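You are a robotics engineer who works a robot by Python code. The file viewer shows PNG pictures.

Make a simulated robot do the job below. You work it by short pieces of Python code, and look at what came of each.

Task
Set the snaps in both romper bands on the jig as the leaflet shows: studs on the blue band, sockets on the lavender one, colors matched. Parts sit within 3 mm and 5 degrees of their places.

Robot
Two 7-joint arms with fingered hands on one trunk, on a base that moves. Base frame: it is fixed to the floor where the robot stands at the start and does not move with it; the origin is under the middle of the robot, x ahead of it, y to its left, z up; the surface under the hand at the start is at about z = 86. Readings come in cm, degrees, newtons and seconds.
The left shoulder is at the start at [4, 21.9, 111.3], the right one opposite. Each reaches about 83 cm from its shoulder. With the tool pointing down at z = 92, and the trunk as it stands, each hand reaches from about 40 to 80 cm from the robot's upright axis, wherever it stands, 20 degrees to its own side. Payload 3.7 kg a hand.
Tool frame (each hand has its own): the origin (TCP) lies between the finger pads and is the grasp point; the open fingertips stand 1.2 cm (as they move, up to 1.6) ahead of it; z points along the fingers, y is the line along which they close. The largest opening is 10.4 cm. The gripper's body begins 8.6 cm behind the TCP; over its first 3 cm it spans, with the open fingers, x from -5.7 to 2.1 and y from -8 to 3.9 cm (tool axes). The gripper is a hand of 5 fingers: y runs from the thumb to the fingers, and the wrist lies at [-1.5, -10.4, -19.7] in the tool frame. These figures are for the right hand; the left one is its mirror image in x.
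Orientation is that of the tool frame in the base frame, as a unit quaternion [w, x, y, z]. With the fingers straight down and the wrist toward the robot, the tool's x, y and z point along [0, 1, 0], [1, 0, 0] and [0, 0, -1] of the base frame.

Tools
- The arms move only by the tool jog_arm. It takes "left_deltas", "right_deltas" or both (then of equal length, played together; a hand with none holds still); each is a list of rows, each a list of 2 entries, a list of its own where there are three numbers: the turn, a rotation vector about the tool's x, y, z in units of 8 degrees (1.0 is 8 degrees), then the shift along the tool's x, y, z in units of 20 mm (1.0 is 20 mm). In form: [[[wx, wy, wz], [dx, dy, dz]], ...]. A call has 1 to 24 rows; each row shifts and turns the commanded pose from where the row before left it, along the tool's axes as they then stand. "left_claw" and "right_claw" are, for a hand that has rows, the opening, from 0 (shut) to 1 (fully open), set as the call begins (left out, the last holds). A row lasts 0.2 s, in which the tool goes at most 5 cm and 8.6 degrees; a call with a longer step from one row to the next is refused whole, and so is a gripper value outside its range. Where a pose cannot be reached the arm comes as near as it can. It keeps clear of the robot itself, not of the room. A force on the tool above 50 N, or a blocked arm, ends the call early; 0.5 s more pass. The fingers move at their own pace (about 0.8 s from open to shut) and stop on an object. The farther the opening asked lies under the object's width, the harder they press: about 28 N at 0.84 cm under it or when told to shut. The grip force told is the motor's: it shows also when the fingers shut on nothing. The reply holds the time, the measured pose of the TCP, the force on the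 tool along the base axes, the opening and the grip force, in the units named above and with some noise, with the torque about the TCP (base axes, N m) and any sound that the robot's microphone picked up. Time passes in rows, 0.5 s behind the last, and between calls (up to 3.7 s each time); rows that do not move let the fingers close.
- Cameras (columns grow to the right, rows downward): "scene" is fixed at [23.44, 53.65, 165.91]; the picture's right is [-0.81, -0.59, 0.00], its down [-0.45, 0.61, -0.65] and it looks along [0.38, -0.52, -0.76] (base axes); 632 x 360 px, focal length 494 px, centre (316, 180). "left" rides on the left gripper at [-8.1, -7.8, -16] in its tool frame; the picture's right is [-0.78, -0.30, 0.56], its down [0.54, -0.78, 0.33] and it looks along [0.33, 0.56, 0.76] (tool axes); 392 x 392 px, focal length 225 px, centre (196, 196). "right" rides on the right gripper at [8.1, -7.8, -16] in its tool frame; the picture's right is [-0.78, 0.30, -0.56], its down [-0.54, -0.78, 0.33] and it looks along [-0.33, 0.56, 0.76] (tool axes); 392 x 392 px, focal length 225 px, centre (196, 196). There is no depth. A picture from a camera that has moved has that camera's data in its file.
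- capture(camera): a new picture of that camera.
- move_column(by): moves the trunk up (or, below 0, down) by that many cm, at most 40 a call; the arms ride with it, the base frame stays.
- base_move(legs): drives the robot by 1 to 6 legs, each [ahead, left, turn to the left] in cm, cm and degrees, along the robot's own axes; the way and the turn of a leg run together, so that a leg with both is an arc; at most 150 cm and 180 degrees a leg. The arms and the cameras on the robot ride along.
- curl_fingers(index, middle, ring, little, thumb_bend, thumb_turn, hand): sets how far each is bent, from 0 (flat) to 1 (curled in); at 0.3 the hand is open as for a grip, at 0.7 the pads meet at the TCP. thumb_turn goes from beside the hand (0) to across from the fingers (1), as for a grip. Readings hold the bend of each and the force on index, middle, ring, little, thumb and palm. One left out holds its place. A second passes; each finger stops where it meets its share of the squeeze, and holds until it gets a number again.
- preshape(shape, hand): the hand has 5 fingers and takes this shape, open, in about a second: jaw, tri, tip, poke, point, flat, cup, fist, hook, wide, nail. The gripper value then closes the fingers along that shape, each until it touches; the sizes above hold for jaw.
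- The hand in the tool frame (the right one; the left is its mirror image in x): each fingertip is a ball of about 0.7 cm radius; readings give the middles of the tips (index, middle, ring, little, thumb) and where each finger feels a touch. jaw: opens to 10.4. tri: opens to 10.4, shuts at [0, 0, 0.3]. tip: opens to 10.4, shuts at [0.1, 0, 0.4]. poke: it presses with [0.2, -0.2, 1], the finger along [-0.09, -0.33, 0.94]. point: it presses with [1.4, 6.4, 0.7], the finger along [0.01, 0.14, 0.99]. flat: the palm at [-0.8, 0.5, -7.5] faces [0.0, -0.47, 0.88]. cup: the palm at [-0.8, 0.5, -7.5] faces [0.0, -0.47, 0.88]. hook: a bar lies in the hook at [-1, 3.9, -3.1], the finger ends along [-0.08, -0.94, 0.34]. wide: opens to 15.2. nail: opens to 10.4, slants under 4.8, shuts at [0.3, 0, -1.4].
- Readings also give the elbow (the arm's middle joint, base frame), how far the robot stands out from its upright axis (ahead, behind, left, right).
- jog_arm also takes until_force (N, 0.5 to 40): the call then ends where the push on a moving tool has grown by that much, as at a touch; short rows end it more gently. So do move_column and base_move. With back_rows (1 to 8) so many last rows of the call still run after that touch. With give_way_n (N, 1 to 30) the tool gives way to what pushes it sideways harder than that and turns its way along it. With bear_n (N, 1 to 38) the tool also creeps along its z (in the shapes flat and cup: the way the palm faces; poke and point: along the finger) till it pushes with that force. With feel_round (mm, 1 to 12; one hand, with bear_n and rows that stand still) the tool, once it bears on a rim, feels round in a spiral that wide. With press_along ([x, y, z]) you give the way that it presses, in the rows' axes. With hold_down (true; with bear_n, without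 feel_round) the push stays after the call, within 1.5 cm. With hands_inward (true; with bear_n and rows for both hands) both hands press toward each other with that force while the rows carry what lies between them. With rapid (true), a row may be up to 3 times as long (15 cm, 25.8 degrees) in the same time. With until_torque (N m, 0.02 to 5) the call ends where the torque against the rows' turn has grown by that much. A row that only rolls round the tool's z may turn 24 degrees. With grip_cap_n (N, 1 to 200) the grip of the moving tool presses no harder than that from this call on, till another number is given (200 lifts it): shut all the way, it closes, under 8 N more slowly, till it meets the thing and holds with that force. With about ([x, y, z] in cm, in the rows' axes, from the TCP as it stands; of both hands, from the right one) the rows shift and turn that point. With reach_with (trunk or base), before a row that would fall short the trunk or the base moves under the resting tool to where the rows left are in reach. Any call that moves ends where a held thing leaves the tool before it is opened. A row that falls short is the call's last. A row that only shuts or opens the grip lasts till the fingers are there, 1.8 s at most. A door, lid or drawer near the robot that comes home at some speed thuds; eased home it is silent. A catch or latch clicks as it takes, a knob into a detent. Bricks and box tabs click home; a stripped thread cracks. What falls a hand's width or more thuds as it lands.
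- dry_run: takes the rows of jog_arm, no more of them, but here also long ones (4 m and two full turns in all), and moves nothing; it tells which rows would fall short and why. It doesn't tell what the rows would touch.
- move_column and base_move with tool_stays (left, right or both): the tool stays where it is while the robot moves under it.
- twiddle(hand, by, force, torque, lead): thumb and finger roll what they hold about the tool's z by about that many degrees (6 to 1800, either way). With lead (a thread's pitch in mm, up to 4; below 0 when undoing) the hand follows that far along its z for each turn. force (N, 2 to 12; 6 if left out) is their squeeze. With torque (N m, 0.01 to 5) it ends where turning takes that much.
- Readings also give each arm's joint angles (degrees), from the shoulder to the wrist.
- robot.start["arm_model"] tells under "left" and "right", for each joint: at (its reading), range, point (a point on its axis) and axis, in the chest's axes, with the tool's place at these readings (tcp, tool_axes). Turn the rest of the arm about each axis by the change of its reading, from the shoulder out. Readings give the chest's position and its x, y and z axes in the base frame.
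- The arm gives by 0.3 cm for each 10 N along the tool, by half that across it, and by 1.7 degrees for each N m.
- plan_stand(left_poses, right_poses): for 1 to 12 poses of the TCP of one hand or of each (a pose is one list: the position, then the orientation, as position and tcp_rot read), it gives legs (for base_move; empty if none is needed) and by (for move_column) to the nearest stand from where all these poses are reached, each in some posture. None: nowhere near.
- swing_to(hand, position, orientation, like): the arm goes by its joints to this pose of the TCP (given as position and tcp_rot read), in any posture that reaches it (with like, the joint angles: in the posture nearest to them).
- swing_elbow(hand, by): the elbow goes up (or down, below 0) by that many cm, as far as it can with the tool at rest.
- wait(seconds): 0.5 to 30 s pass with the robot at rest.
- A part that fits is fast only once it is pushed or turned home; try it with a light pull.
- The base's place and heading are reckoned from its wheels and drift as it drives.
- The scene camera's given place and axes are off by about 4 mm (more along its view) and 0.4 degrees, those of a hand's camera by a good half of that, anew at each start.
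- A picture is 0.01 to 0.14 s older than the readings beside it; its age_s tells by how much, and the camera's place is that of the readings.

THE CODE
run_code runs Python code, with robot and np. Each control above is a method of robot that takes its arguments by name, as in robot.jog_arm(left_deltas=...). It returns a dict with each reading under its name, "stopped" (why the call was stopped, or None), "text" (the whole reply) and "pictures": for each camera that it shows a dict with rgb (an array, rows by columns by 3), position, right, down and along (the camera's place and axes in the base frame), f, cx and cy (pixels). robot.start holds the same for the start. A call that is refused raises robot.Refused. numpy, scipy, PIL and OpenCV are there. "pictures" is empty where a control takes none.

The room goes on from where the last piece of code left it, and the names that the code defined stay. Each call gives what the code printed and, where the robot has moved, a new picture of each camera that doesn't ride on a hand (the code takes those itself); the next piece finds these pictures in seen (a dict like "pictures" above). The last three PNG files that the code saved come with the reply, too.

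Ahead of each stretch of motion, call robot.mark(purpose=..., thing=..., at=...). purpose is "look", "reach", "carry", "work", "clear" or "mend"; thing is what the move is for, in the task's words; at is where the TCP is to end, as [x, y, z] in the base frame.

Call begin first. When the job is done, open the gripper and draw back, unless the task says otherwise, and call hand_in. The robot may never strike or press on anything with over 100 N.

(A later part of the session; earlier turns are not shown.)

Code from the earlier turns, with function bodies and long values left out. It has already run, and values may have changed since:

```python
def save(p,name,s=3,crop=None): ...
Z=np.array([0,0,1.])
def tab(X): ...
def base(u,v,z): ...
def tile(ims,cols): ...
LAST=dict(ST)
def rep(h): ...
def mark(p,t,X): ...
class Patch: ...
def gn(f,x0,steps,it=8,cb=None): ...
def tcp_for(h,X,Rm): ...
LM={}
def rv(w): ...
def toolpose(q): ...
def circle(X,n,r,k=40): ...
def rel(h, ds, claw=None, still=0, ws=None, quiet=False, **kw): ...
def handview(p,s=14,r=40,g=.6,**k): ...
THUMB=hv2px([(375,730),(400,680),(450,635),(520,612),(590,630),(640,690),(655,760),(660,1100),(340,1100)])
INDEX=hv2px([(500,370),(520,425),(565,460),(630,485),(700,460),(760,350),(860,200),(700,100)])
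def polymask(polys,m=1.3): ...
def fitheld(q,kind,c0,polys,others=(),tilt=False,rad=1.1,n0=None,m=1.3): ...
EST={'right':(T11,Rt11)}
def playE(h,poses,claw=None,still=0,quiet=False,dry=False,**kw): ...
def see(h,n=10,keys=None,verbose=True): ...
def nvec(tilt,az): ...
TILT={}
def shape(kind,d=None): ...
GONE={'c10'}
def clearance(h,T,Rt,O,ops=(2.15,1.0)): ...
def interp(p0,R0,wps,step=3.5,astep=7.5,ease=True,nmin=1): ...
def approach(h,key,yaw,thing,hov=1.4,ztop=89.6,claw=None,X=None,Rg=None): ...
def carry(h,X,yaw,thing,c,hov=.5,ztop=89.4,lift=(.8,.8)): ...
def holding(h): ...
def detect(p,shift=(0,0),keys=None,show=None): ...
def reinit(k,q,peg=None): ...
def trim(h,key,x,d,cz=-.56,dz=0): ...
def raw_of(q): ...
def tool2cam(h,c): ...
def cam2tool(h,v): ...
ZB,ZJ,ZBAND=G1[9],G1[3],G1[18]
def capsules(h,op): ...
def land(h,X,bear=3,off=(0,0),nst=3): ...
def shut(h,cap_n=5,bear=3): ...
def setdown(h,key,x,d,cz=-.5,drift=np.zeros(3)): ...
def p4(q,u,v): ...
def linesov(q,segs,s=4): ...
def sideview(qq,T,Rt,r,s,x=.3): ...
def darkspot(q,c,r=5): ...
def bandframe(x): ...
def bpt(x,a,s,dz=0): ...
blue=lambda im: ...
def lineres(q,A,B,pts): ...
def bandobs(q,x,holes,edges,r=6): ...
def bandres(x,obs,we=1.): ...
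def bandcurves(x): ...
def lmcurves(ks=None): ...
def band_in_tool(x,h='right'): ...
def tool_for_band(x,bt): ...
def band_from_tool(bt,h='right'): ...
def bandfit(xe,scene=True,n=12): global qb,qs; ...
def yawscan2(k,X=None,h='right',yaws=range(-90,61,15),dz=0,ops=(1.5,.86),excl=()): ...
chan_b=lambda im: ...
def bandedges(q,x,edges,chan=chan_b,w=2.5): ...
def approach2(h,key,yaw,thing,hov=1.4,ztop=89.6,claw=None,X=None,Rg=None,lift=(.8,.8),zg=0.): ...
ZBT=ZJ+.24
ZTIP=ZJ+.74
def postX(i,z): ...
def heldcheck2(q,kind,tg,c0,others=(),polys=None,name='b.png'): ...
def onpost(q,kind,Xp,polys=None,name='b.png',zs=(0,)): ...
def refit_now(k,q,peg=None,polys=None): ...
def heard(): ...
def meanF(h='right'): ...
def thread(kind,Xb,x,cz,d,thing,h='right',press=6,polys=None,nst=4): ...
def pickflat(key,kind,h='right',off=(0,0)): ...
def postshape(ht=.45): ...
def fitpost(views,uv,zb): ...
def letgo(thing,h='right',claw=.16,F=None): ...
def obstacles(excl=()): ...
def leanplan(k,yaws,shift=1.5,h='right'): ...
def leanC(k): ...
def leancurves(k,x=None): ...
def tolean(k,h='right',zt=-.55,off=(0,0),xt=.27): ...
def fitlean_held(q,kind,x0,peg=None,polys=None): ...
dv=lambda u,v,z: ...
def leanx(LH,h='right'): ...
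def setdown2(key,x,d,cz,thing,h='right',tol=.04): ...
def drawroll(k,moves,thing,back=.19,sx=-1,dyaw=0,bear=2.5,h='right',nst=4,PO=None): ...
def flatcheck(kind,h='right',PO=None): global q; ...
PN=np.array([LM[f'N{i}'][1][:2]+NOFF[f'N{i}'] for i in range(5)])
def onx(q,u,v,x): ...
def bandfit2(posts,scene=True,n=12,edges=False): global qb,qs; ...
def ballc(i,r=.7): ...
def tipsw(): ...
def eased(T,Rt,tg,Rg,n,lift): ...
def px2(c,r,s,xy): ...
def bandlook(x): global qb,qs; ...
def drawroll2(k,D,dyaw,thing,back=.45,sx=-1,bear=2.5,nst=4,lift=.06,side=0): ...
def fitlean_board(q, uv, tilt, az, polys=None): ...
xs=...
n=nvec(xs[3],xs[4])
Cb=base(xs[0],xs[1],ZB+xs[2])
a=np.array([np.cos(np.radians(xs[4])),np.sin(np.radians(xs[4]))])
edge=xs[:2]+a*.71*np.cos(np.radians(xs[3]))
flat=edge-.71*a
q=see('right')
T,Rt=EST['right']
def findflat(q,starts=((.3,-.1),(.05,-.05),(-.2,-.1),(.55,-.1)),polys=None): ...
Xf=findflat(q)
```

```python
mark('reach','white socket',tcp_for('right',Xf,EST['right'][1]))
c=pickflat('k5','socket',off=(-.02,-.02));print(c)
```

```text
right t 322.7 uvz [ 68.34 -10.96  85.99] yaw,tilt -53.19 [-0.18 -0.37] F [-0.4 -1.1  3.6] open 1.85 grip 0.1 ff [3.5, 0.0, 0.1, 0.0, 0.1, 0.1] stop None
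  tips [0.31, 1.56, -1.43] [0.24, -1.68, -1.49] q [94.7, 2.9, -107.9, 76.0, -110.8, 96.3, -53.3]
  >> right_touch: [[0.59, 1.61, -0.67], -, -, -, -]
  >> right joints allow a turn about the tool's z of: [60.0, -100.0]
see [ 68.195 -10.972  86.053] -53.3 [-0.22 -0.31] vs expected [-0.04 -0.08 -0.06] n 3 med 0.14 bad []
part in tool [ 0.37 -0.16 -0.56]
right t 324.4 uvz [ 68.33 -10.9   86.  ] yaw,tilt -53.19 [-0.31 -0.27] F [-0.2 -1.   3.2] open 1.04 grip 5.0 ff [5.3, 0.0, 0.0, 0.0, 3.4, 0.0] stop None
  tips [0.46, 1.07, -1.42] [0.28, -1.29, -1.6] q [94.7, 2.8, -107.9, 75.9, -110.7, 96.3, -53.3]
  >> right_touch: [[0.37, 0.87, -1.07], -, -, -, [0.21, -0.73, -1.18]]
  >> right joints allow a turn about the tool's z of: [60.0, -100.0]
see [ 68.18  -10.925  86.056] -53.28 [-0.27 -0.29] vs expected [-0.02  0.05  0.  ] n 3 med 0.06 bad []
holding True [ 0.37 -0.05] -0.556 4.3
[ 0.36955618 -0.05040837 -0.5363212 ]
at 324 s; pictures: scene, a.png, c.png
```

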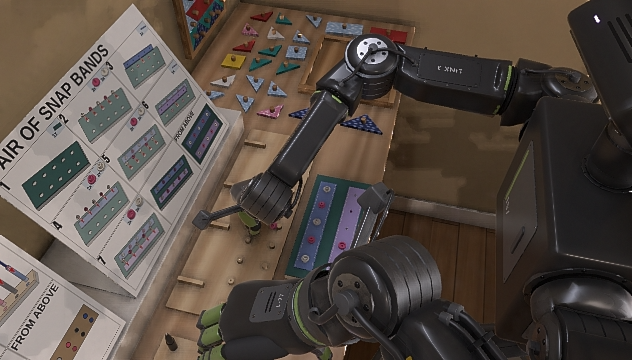

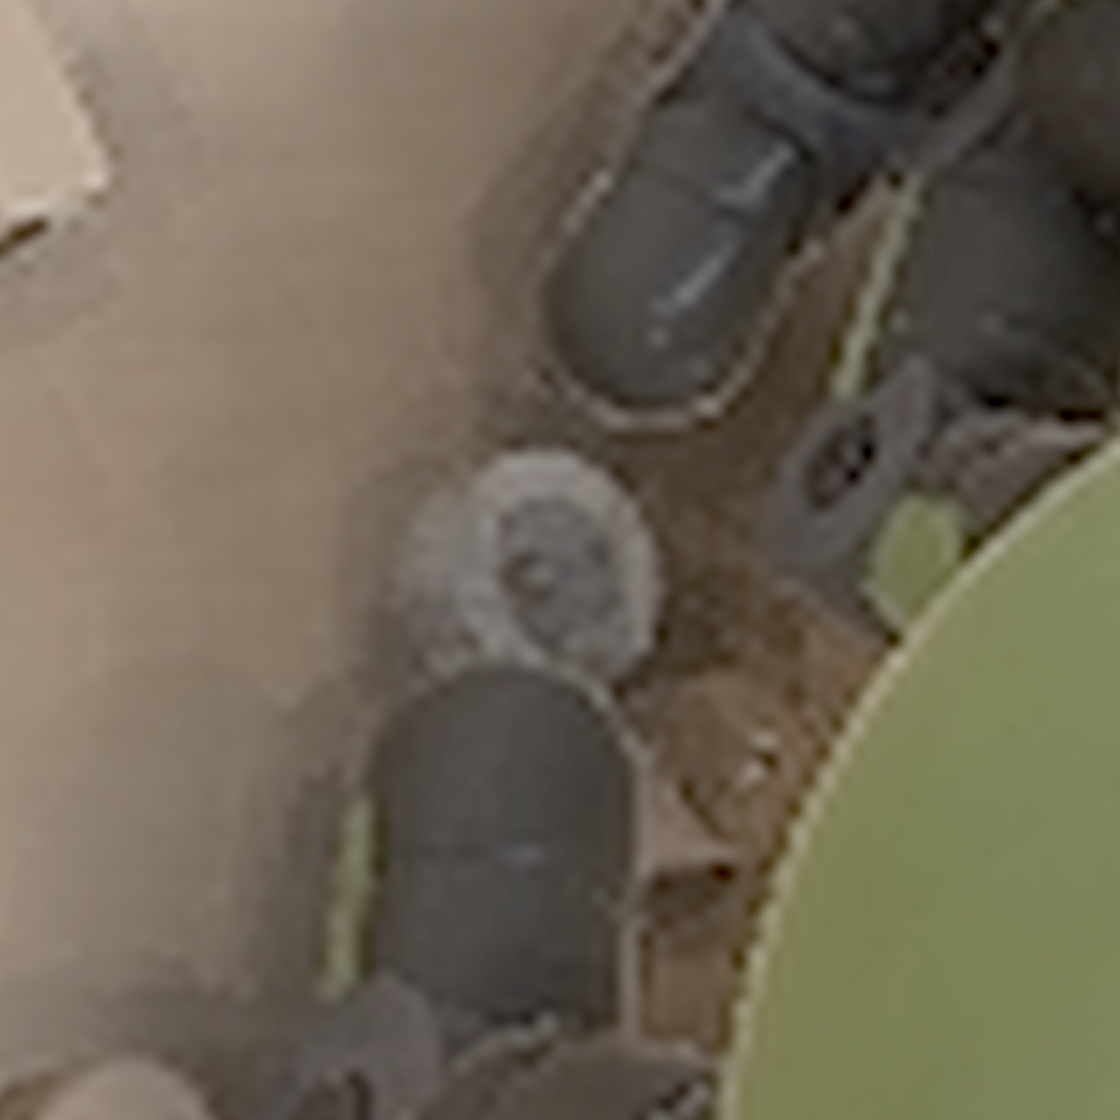

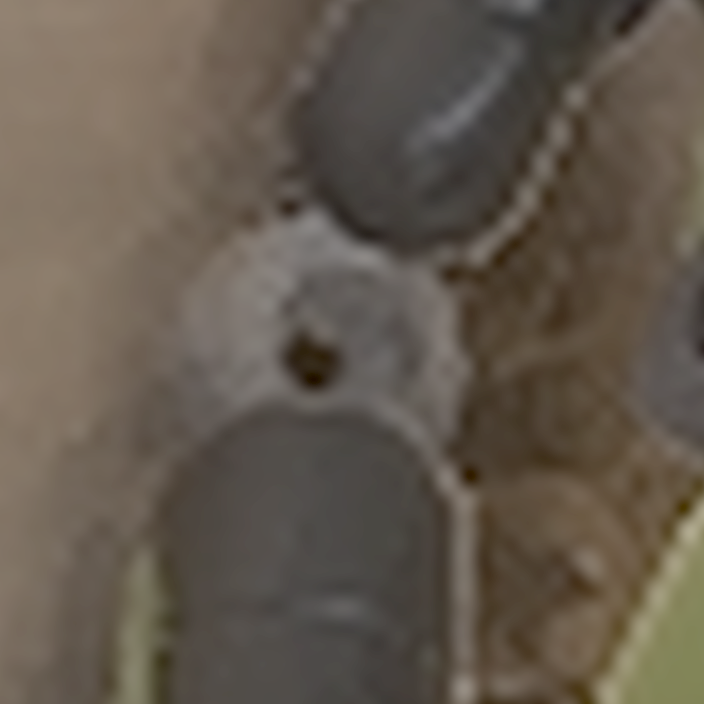

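```python
GONE.add('k5')
cS=np.array([.37,-.09,-.5])
PN[4]=np.array(PN[4])+[-.01,0];PN[3]=np.array(PN[3])+[-.005,0]
tgX=base(*PN[4],ZTIP);Xb=base(*PN[4],ZBT)
q=carry('right',tgX,-40,'white socket',cS,hov=.35,ztop=89.5,lift=(.3,.7,.8))
x,d=heldcheck2(q,'socket',tgX,cS)
for i in(2,3):
    try:
        xx,e,v=fitpost([q],PN[i],ZBT);print(i,PN[i],xx.round(3),round(e,1))
    except Exception as ex: print(ex)
```

```text
right t 327.2 uvz [ 49.34 -21.95  87.95] yaw,tilt -39.43 [0.08 0.14] F [-0.1  0.  -0.1] open 0.95 grip 5.1 ff [3.0, 0.0, 0.0, 0.0, 2.8, 0.0] stop None
  tips [0.33, 1.11, -1.3] [0.28, -1.29, -1.6] q [104.4, 28.5, -113.6, 137.0, -113.7, 100.7, -32.2]
  >> right_touch: [[0.21, 0.6, -1.17], -, -, -, [0.22, -0.68, -1.11]]
  >> right joints allow a turn about the tool's z of: [250.0, -20.0]
see [ 49.314 -22.023  87.916] -39.48 [0.18 0.24] vs expected [ 0.16 -0.19 -0.13] n 9 med 0.05 bad []
held [ 0.391 -0.078] 5.0 tilted fit [ 0.332 -0.059  0.103 -0.019] 4.6 to target (tool) [ 0.023 -0.254  0.221]
2 [ 49.368 -13.075] [ 49.34  -13.159  49.281 -13.11 ] 8.4
3 [ 49.33172246 -17.31776657] [ 49.295 -17.292  49.234 -17.323] 6.7
at 327 s; pictures: scene, b.png
```

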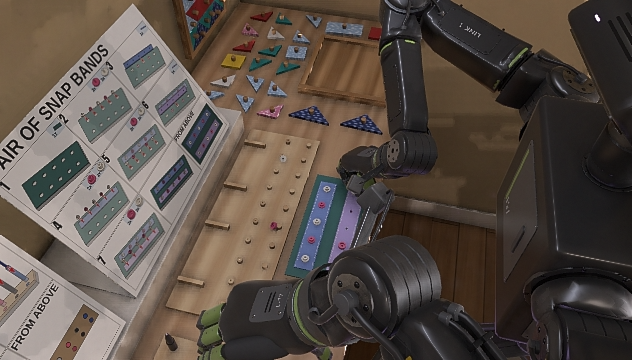

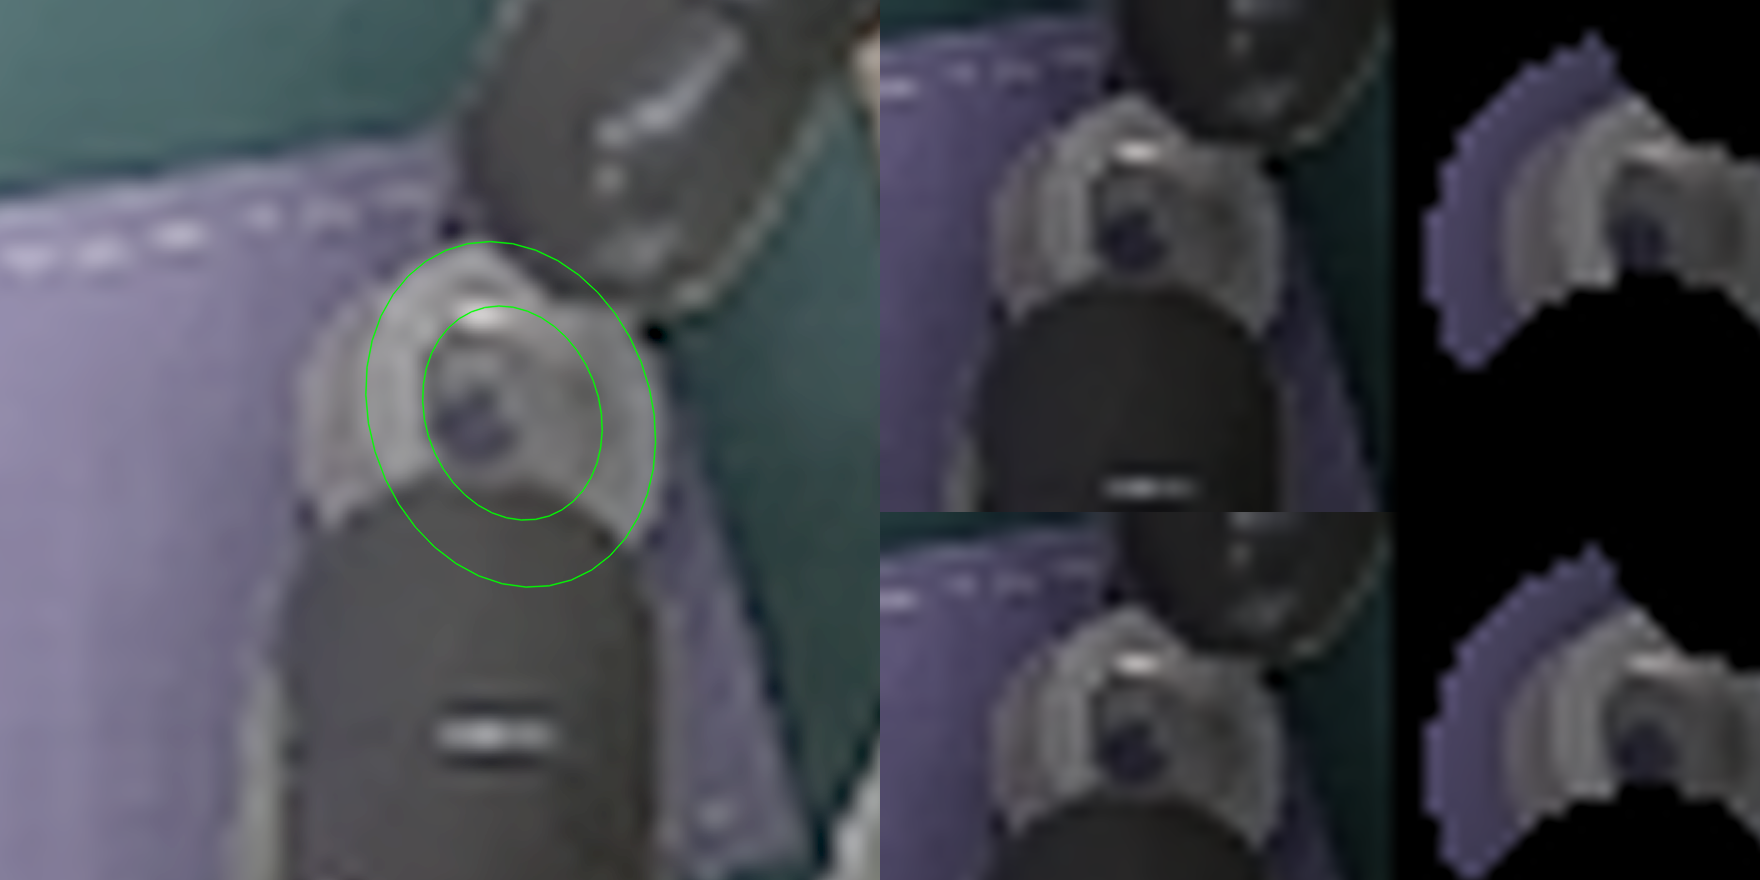

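```python
T,Rt=EST['right'];dd=np.array([.04,-.2,.03])
rel('right',[dd],still=1);EST['right']=(T+Rt@dd,Rt)
q=see('right');x,d=heldcheck2(q,'socket',tgX,cS)
```

```text
right t 327.7 uvz [ 49.13 -21.86  88.04] yaw,tilt -39.43 [0. 0.] F [-0.3 -0.4  0.3] open 0.94 grip 5.0 ff [3.4, 0.1, 0.0, 0.1, 3.3, 0.1] stop None
  tips [0.33, 1.11, -1.3] [0.28, -1.29, -1.6] q [104.3, 28.1, -113.4, 137.2, -113.4, 101.0, -31.7]
  >> right_touch: [[0.18, 0.6, -1.02], -, -, -, [0.17, -0.66, -1.01]]
  >> right joints allow a turn about the tool's z of: [250.0, -20.0]
see [ 49.087 -21.872  87.947] -39.53 [0.07 0.09] vs expected [-0.1  -0.01  0.06] n 9 med 0.03 bad []
held [ 0.391 -0.072] 4.9 tilted fit [ 0.336 -0.06   0.101 -0.023] 4.5 to target (tool) [0.05  0.012 0.251]
at 328 s; pictures: scene, b.png
```

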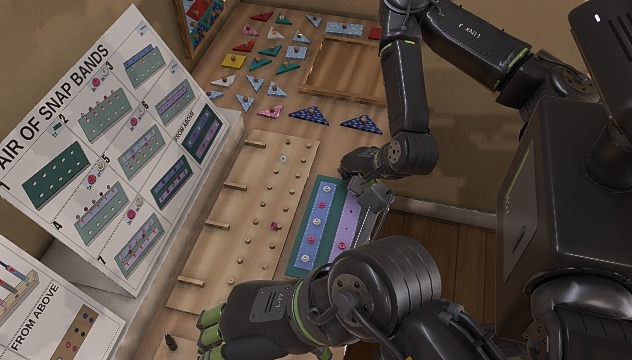

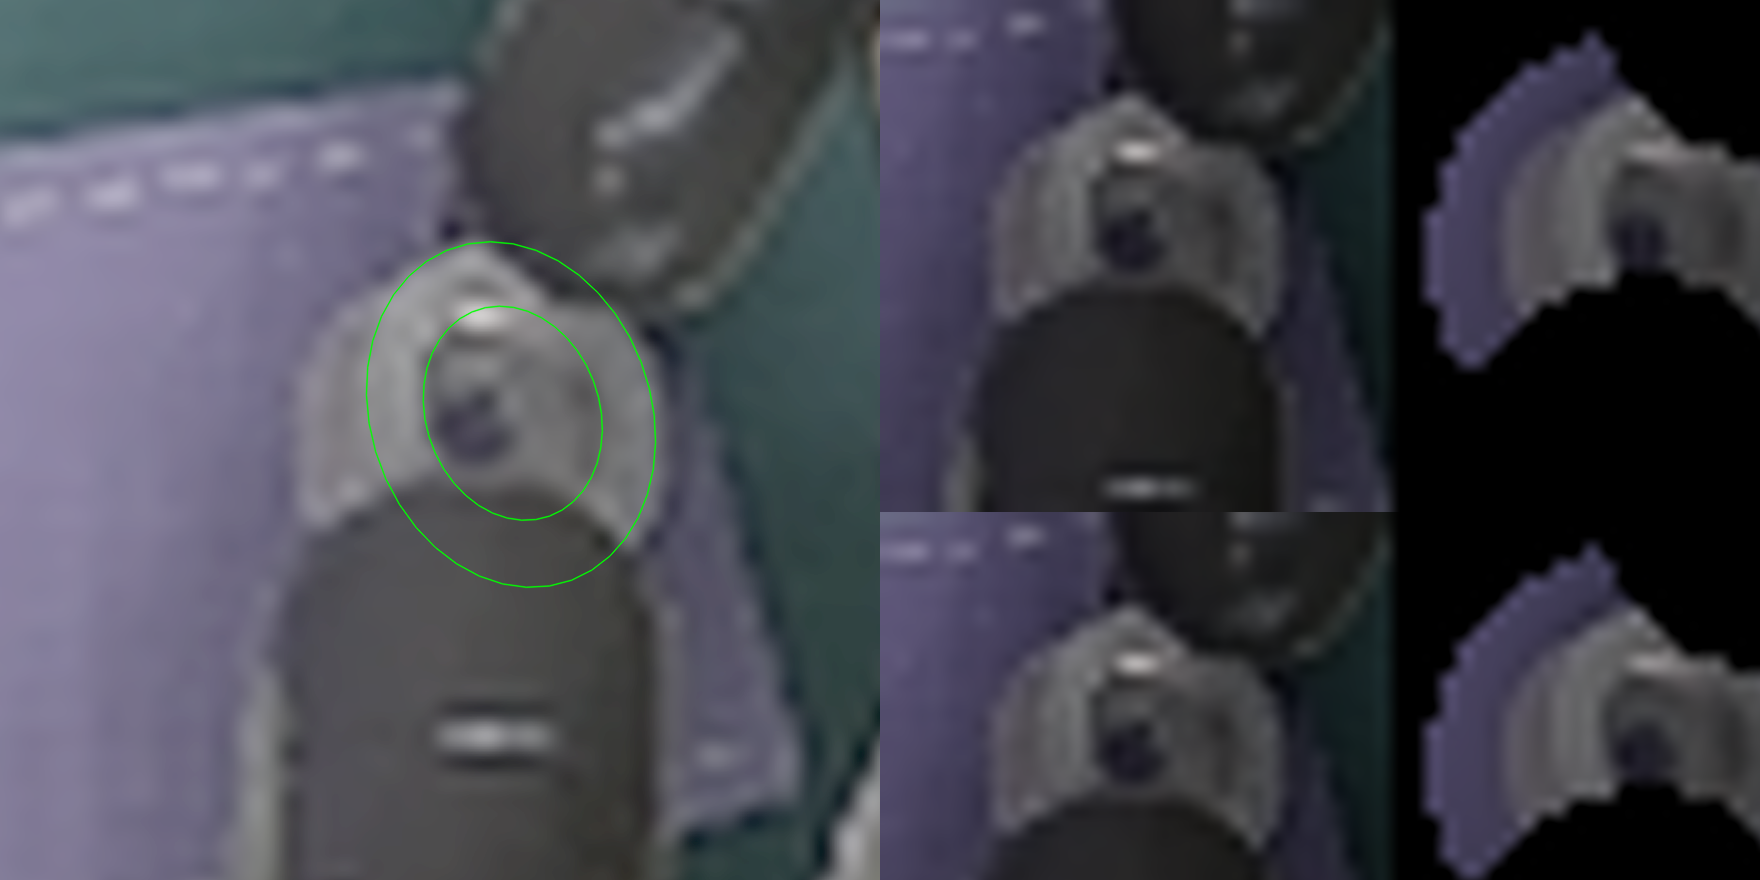

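```python
x,d=thread('socket',Xb,x,cS[2],np.array([.05,0,.22]),'white socket',nst=6,press=9)
```

```text
right t 329.4 uvz [ 49.06 -21.81  87.37] yaw,tilt -39.43 [0. 0.] F [ 0.2 -1.1  1.7] open 0.91 grip 5.2 ff [4.5, 0.0, 0.1, 0.0, 3.9, 0.0] stop None
  tips [0.41, 1.07, -1.39] [0.29, -1.26, -1.5] q [103.5, 27.7, -114.0, 136.9, -114.3, 100.9, -31.3]
  >> right_touch: [[0.1, 0.53, -0.83], -, -, -, [0.15, -0.81, -0.87]]
  >> right joints allow a turn about the tool's z of: [240.0, -20.0]
[ 0.28 -0.4   0.19]
see [ 49.094 -21.8    87.385] -39.49 [0.12 0.15] vs expected [ 0.01  0.07 -0.56] n 9 med 0.06 bad []
bottom over band 0.188
right t 330.6 uvz [ 49.26 -21.82  87.21] yaw,tilt -39.43 [0.22 0.06] F [-1.6  0.5  9.6] open 1.05 grip 5.1 ff [7.5, 0.1, 0.0, 0.0, 9.2, 0.1] stop None
  tips [0.41, 1.07, -1.39] [0.31, -1.25, -1.5] q [103.2, 27.8, -114.3, 136.8, -115.0, 100.8, -31.1]
  >> right_touch: [[0.13, 0.72, -1.07], -, -, -, [0.08, -0.62, -1.1]]
  >> right joints allow a turn about the tool's z of: [240.0, -30.0]
  >> heard: snap
[-0.23 -0.24  5.69]
see [ 49.122 -21.795  87.155] -39.45 [0.36 0.19] vs expected [ 0.03  0.   -0.23] n 9 med 0.08 bad []
bottom over band -0.042 ['heard: snap']
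at 331 s; pictures: scene, b.png
```

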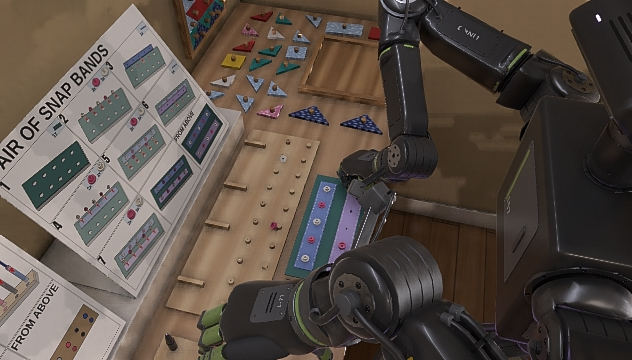

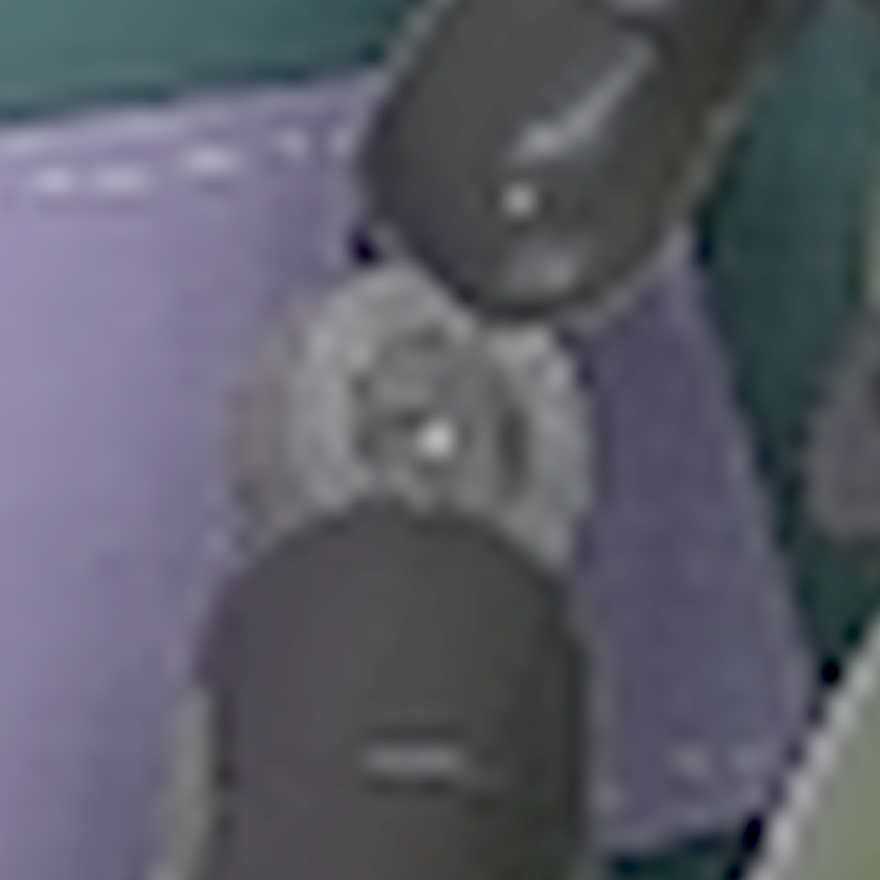

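```python
LM['K4']=['socket',np.array([*PN[4],ZBT])]
leanplan('k16',(-54,-50,-46),shift=1.75)
letgo('white socket',claw=.18)
Xp=leanC('k16')-Z*.1
q=approach2('right','k16',-61,'pink socket',hov=1.4,ztop=89.5,claw=.18,lift=(.8,),X=Xp)
x16,v=fitlean_held(q,'socket',TILT['k16'][1],'p4',[THUMB+[-2,4],INDEX+[2,-4]])
save(tile([handview(q,s=14,r=35,curves=leancurves('k16')),handview(q,s=14,r=35,curves=leancurves('k16',x16))],2),'a.png',1)
```

```text
k16 pinch [ 63.16 -10.74  87.18] peg dist 1.05 flat [ 63.68 -10.14  86.61] ideal -61.4
  yaw -54 0.25 p4 0.05 p3 every row is in reach
  yaw -50 0.2 p4 0.23 p3 every row is in reach
  yaw -46 0.15 p4 0.42 p3 every row is in reach
right t 334.1 uvz [ 63.23 -10.89  88.28] yaw,tilt -61.29 [-0.23 -0.01] F [0.5 1.  0.2] open 1.94 grip 0.0 ff [0.0, 0.0, 0.0, 0.0, 0.0, 0.0] stop None
  tips [0.34, 1.69, -1.42] [0.27, -1.72, -1.46] q [100.5, 2.9, -110.2, 85.7, -100.5, 100.5, -38.5]
  >> right joints allow a turn about the tool's z of: [240.0, -110.0]
see [ 63.036 -10.93   88.092] -61.17 [-0.28 -0.08] vs expected [0.04 0.06 0.01] n 5 med 0.11 bad []
part in tool [ 0.21 -0.11  0.91]
lean fit [ 63.01 -10.83   0.55  45.28  33.48] 4.3
at 334 s; pictures: scene, a.png
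```

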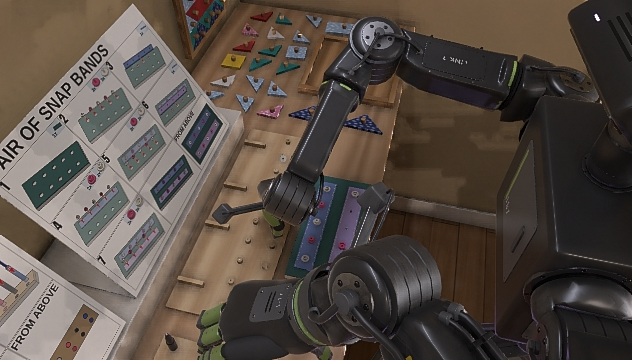

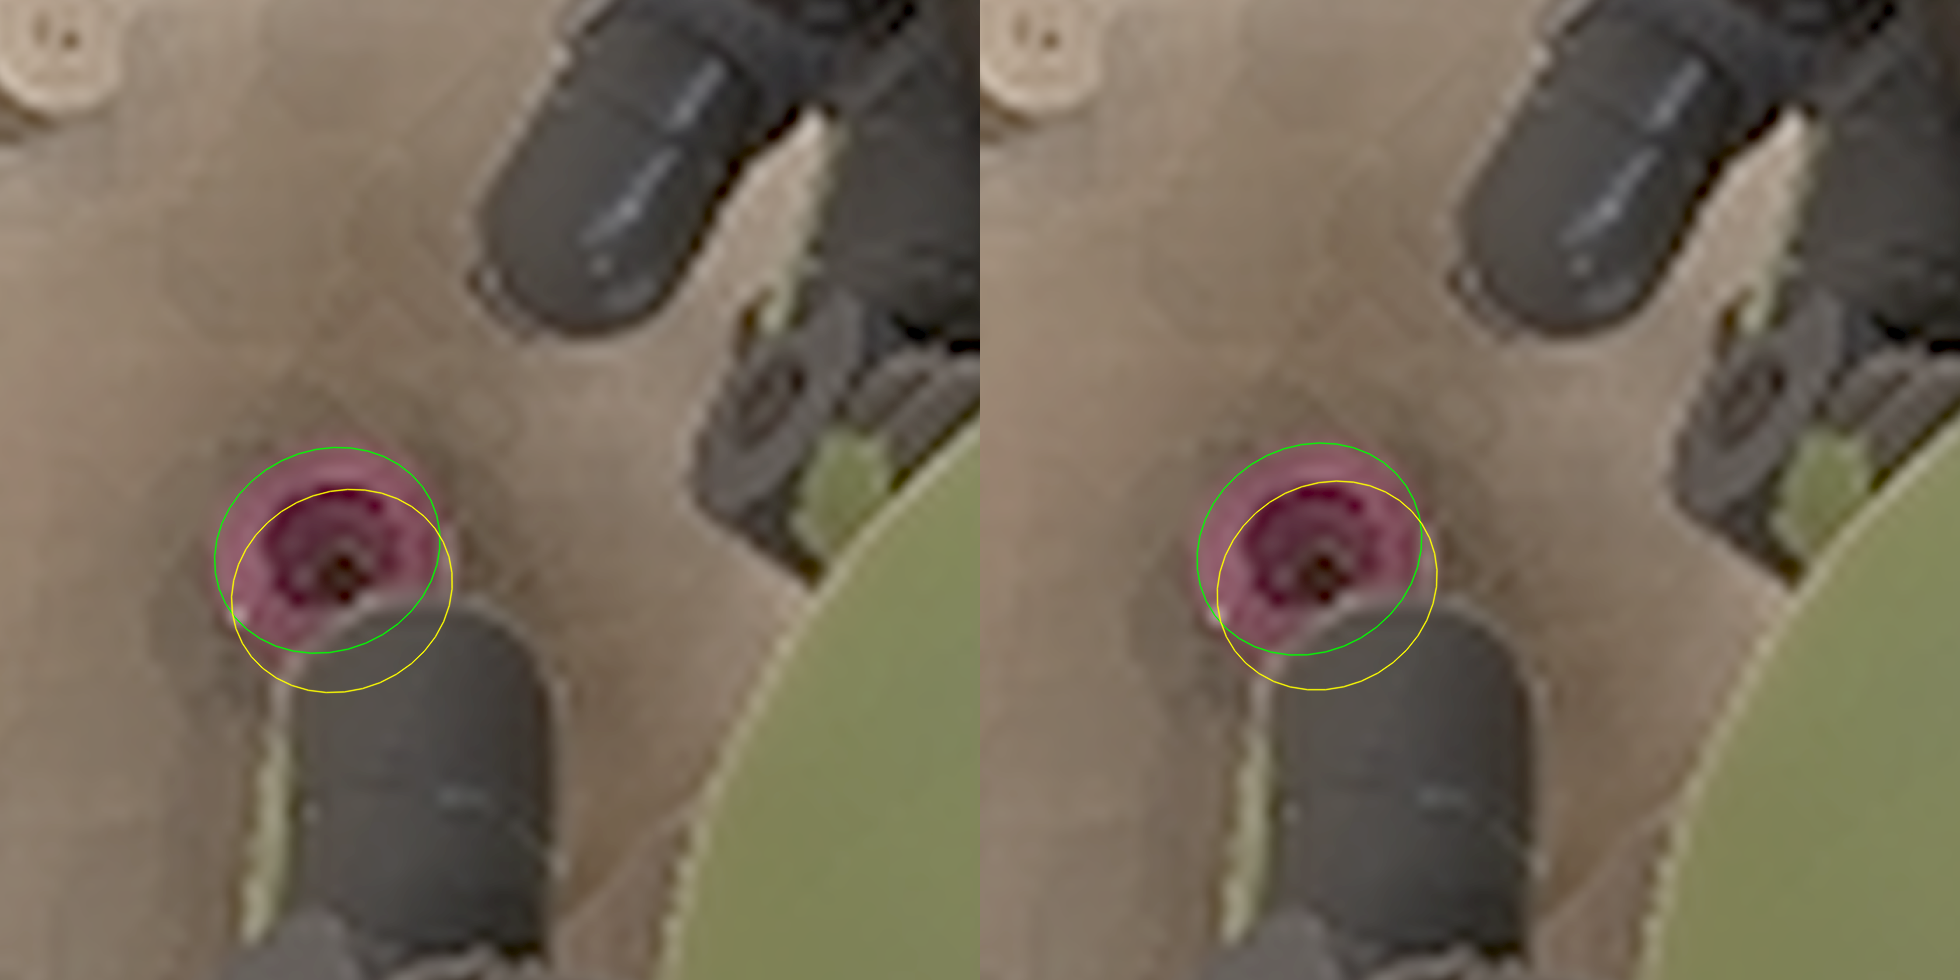

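```python
TILT['k16'][1]=np.array([62.99,-10.84,.5,44.7,30.5])
q,c=tolean('k16',zt=-.5,xt=.3)
if abs(c[0]-.3)<.15 and abs(c[1]+.12)<.17 and abs(c[2]+.5)<.15:
    rel('right',[],still=4,claw=0,grip_cap_n=3.5)
    q=see('right');x16,v=fitlean_held(q,'socket',TILT['k16'][1],'p4')
    save(tile([handview(q,s=18,r=25),handview(q,s=18,r=25,curves=leancurves('k16'))],2),'b.png',1)
```

```text
right t 335.0 uvz [ 63.06 -10.96  86.79] yaw,tilt -61.29 [-0.11 -0.12] F [0.7 1.1 0.3] open 1.94 grip 0.0 ff [0.0, 0.0, 0.0, 0.1, 0.1, 0.0] stop None
  tips [0.34, 1.69, -1.42] [0.27, -1.72, -1.46] q [99.1, 2.8, -111.1, 85.8, -101.5, 99.6, -37.5]
  >> right joints allow a turn about the tool's z of: [240.0, -110.0]
see [ 62.899 -10.977  86.713] -61.24 [-0.26  0.02] vs expected [-0.05  0.02  0.  ] n 6 med 0.06 bad []
part in tool [ 0.34 -0.08 -0.5 ]
right t 336.4 uvz [ 63.06 -10.94  86.82] yaw,tilt -61.29 [-0.23 -0.01] F [ 0.  -0.4  0.5] open 0.9 grip 3.6 ff [3.5, 0.1, 0.0, 0.0, 3.6, 0.0] stop None
  tips [0.33, 1.06, -1.3] [0.16, -1.43, -1.43] q [99.1, 2.8, -111.1, 85.8, -101.5, 99.6, -37.5]
  >> right_touch: [[0.33, 0.59, -0.8], -, -, -, [0.12, -0.75, -0.79]]
  >> right joints allow a turn about the tool's z of: [240.0, -110.0]
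see [ 62.911 -10.956  86.734] -61.2 [-0.26  0.07] vs expected [0.01 0.02 0.02] n 6 med 0.08 bad []
lean fit [ 62.97 -10.8    0.43  42.89  22.92] 5.0
at 336 s; pictures: scene, b.png
```

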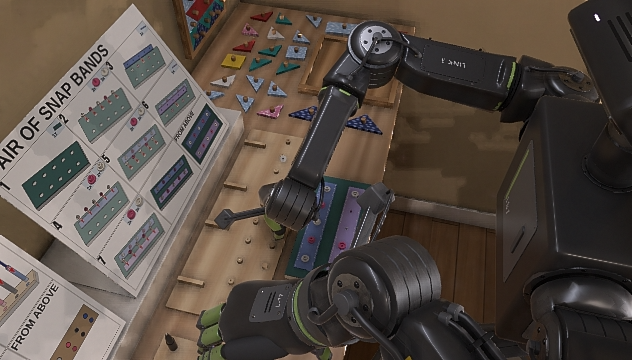

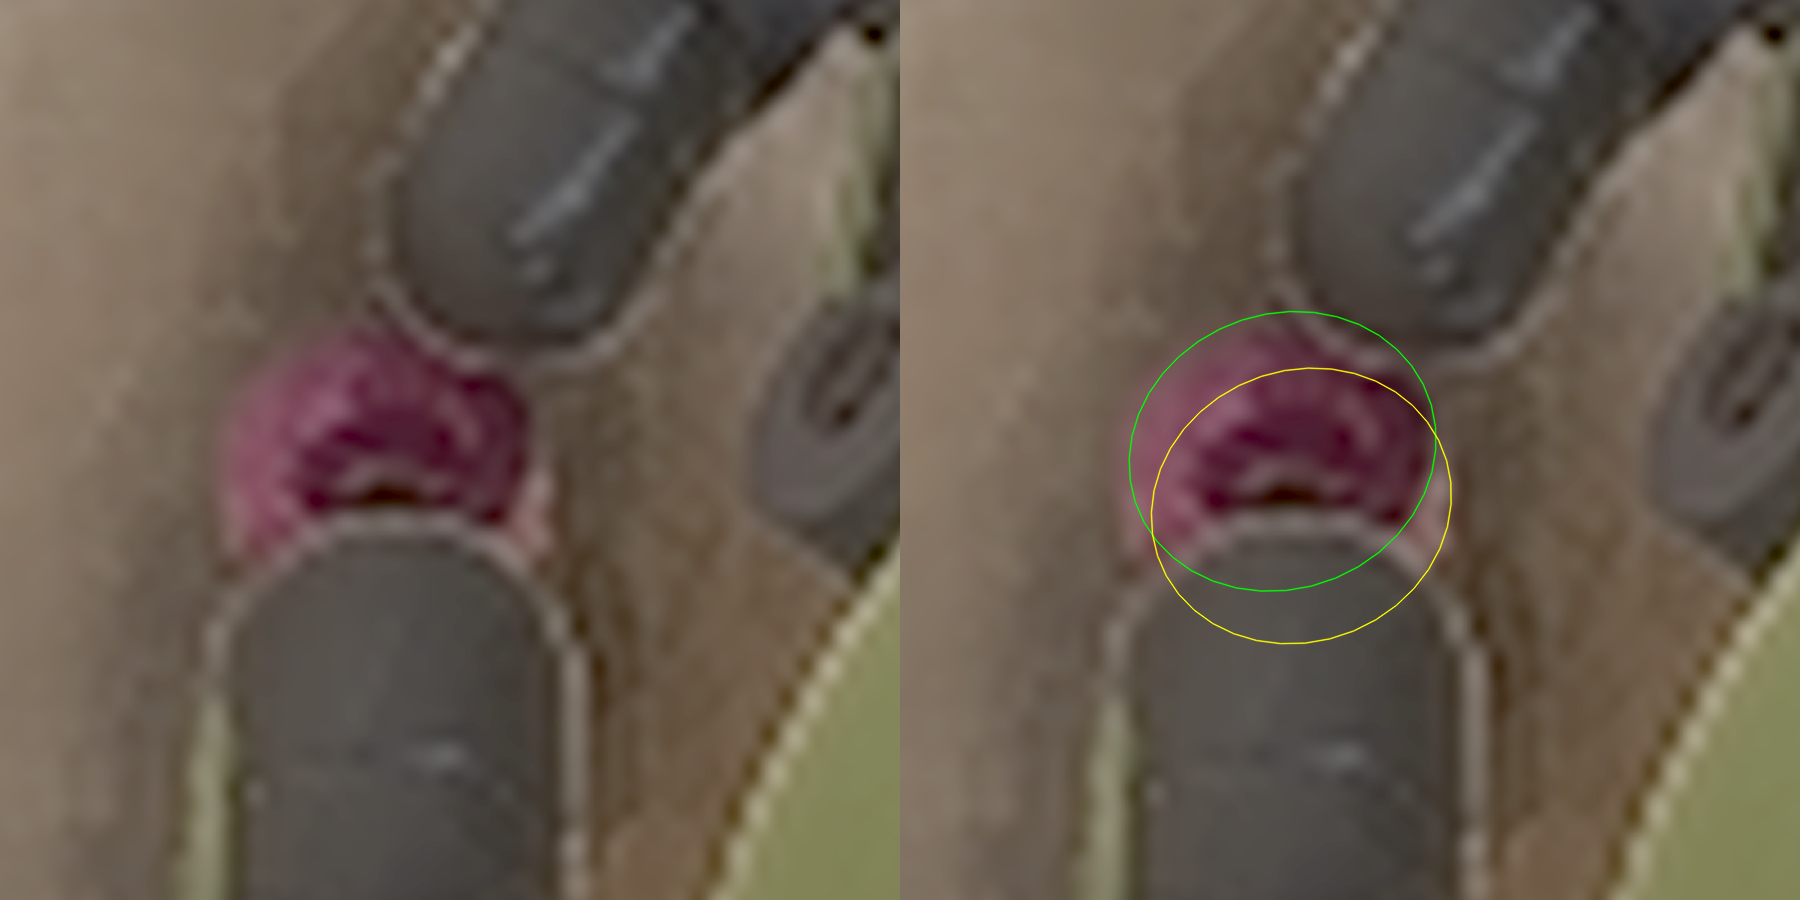

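```python
def drawtip(k,D,dyaw,thing,azd,back=.48,sx=-1,lift=.08):
    h='right';T,Rt=EST[h];c0=np.array([.3,-.13,-.55]);X0=T+Rt@c0;poses=[]
    az=np.radians(azd);a=np.array([np.cos(az),np.sin(az)])
    for f,g in ((.2,.05),(.55,.4),(.85,.8),(1,1)):
        R_=rv([0,0,dyaw*g])@Rt;w=a*D*f;poses.append((X0+dv(w[0],w[1],lift)-R_@c0,R_))
    mark('carry',thing,poses[-1][0]);playE(h,poses)
    if LAST['stopped']: return None
    T,Rt=EST[h]
    rel(h,[(0,0,0),(0,0,0),(sx*back*.5,0,.06),(sx*back*.5,0,.1)],claw=.17,still=1);EST[h]=(T+Rt@np.array([sx*back,0,.16]),Rt)
    return see(h)
q=drawtip('k16',1.1,15,'pink socket',25)
Xf=findflat(q);print(tab(Xf))
LM['k16']=['socket',np.array([*tab(Xf)[:2],ZB])];TILT16=TILT.pop('k16');yawscan2('k16',ops=(1.8,1.0),yaws=(-52,-46,-40))
```

```text
right t 337.7 uvz [ 64.08 -10.72  86.9 ] yaw,tilt -46.2 [-0.09 -0.13] F [0.5 0.2 0.9] open 0.89 grip 3.8 ff [3.3, 0.1, 0.0, 0.0, 3.1, 0.0] stop None
  tips [0.33, 1.06, -1.3] [0.16, -1.43, -1.43] q [100.8, 5.2, -112.5, 90.4, -107.4, 93.0, -48.3]
  >> right_touch: [[0.47, 0.65, -0.81], -, -, -, [0.2, -0.75, -0.88]]
  >> right joints allow a turn about the tool's z of: [250.0, -90.0]
right t 339.4 uvz [ 63.79 -10.95  86.65] yaw,tilt -46.2 [-0.09 -0.13] F [ 0.3  0.7 -0.7] open 1.7 grip 0.0 ff [0.0, 0.1, 0.0, 0.0, 0.1, 0.0] stop None
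  tips [0.28, 1.63, -1.31] [0.28, -1.77, -1.54] q [100.7, 5.7, -112.6, 91.5, -107.6, 93.0, -47.6]
  >> right joints allow a turn about the tool's z of: [250.0, -90.0]
see [ 63.698 -10.878  86.664] -46.25 [-0.02 -0.12] vs expected [ 0.06 -0.01  0.01] n 4 med 0.13 bad ['p2']
[(np.float64(5.02), [0.37, -0.02]), (np.float64(5.39), [0.08, -0.05]), (np.float64(5.45), [-0.21, -0.09]), (np.float64(3.92), [0.55, -0.18])]
flat fit [ 0.555 -0.183] 0.05 3.9 [ 0.53  -0.187  0.07   0.011] 3.8
[ 63.97259108 -10.36238555  86.61148567]
k16  -52:0.10(p3) -46:0.40 -40:0.35
at 339 s; pictures: scene, b.png
```

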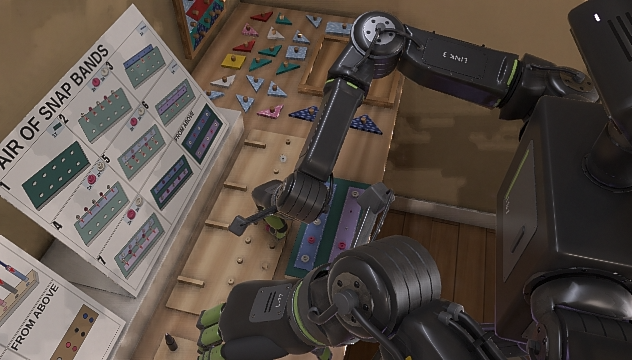

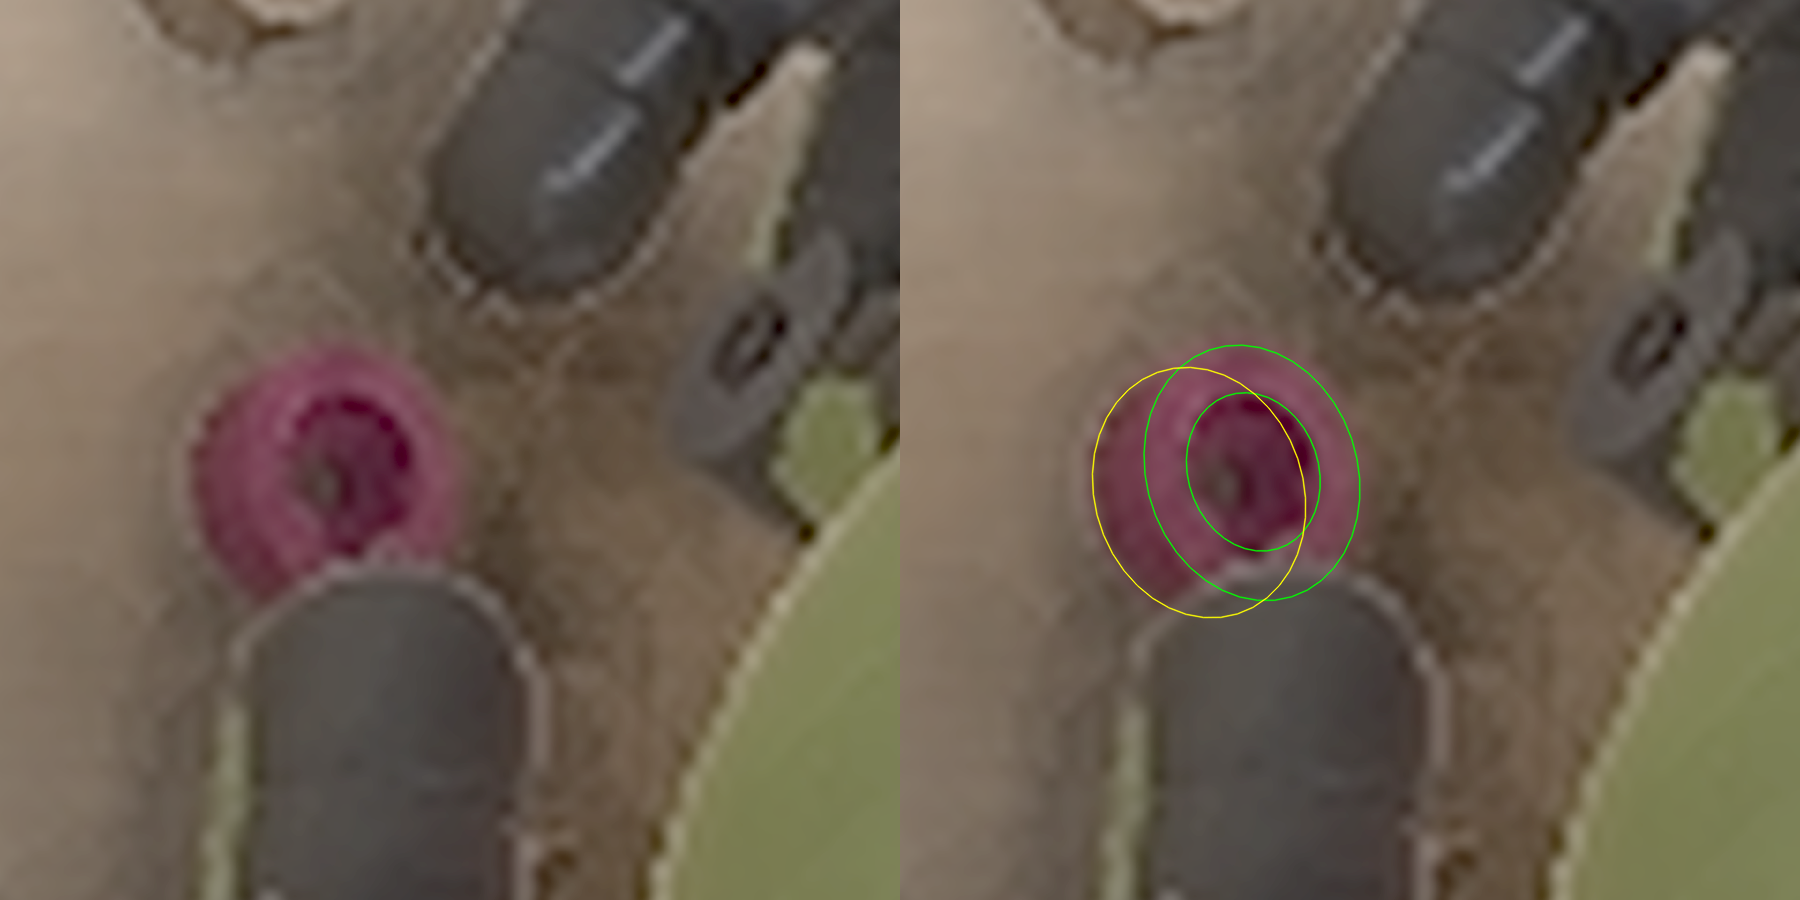

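```python
mark('reach','pink socket',tcp_for('right',Xf,EST['right'][1]))
c=pickflat('k16','socket',off=(-.04,-.02));print(c)
```

```text
right t 340.8 uvz [ 63.88 -10.81  86.03] yaw,tilt -46.29 [ 0.04 -0.23] F [ 0.2 -0.7  3.9] open 1.84 grip 0.1 ff [2.3, 0.1, 0.1, 0.0, 1.1, 0.1] stop None
  tips [0.28, 1.62, -1.42] [0.28, -1.77, -1.54] q [99.9, 5.2, -113.1, 90.6, -108.1, 92.6, -47.4]
  >> right_touch: [[0.71, 1.65, -0.71], -, -, -, [0.21, -1.67, -0.72]]
  >> right joints allow a turn about the tool's z of: [250.0, -90.0]
see [ 63.722 -10.625  86.072] -46.25 [-0.09 -0.17] vs expected [-0.11  0.04 -0.04] n 3 med 1.66 bad ['p2', 'q3']
part in tool [ 0.36 -0.02 -0.54]
right t 342.3 uvz [ 63.87 -10.77  86.05] yaw,tilt -46.2 [-0.09 -0.13] F [ 0.7 -0.1  3.6] open 0.99 grip 5.1 ff [5.4, 0.0, 0.1, 0.0, 3.8, 0.0] stop None
  tips [0.36, 1.17, -1.4] [0.32, -1.3, -1.57] q [100.0, 5.2, -113.0, 90.7, -108.2, 92.5, -47.4]
  >> right_touch: [[0.37, 0.93, -0.99], -, -, -, [0.22, -0.69, -1.18]]
  >> right joints allow a turn about the tool's z of: [250.0, -90.0]
see [ 63.7   -10.585  86.086] -46.17 [-0.09 -0.13] vs expected [-0.02  0.04  0.01] n 3 med 1.74 bad ['p2', 'q3']
holding True [ 0.404 -0.032] -0.527 4.2
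[ 0.40442069 -0.03178509 -0.50712072]
at 342 s; pictures: scene, a.png, c.png
```

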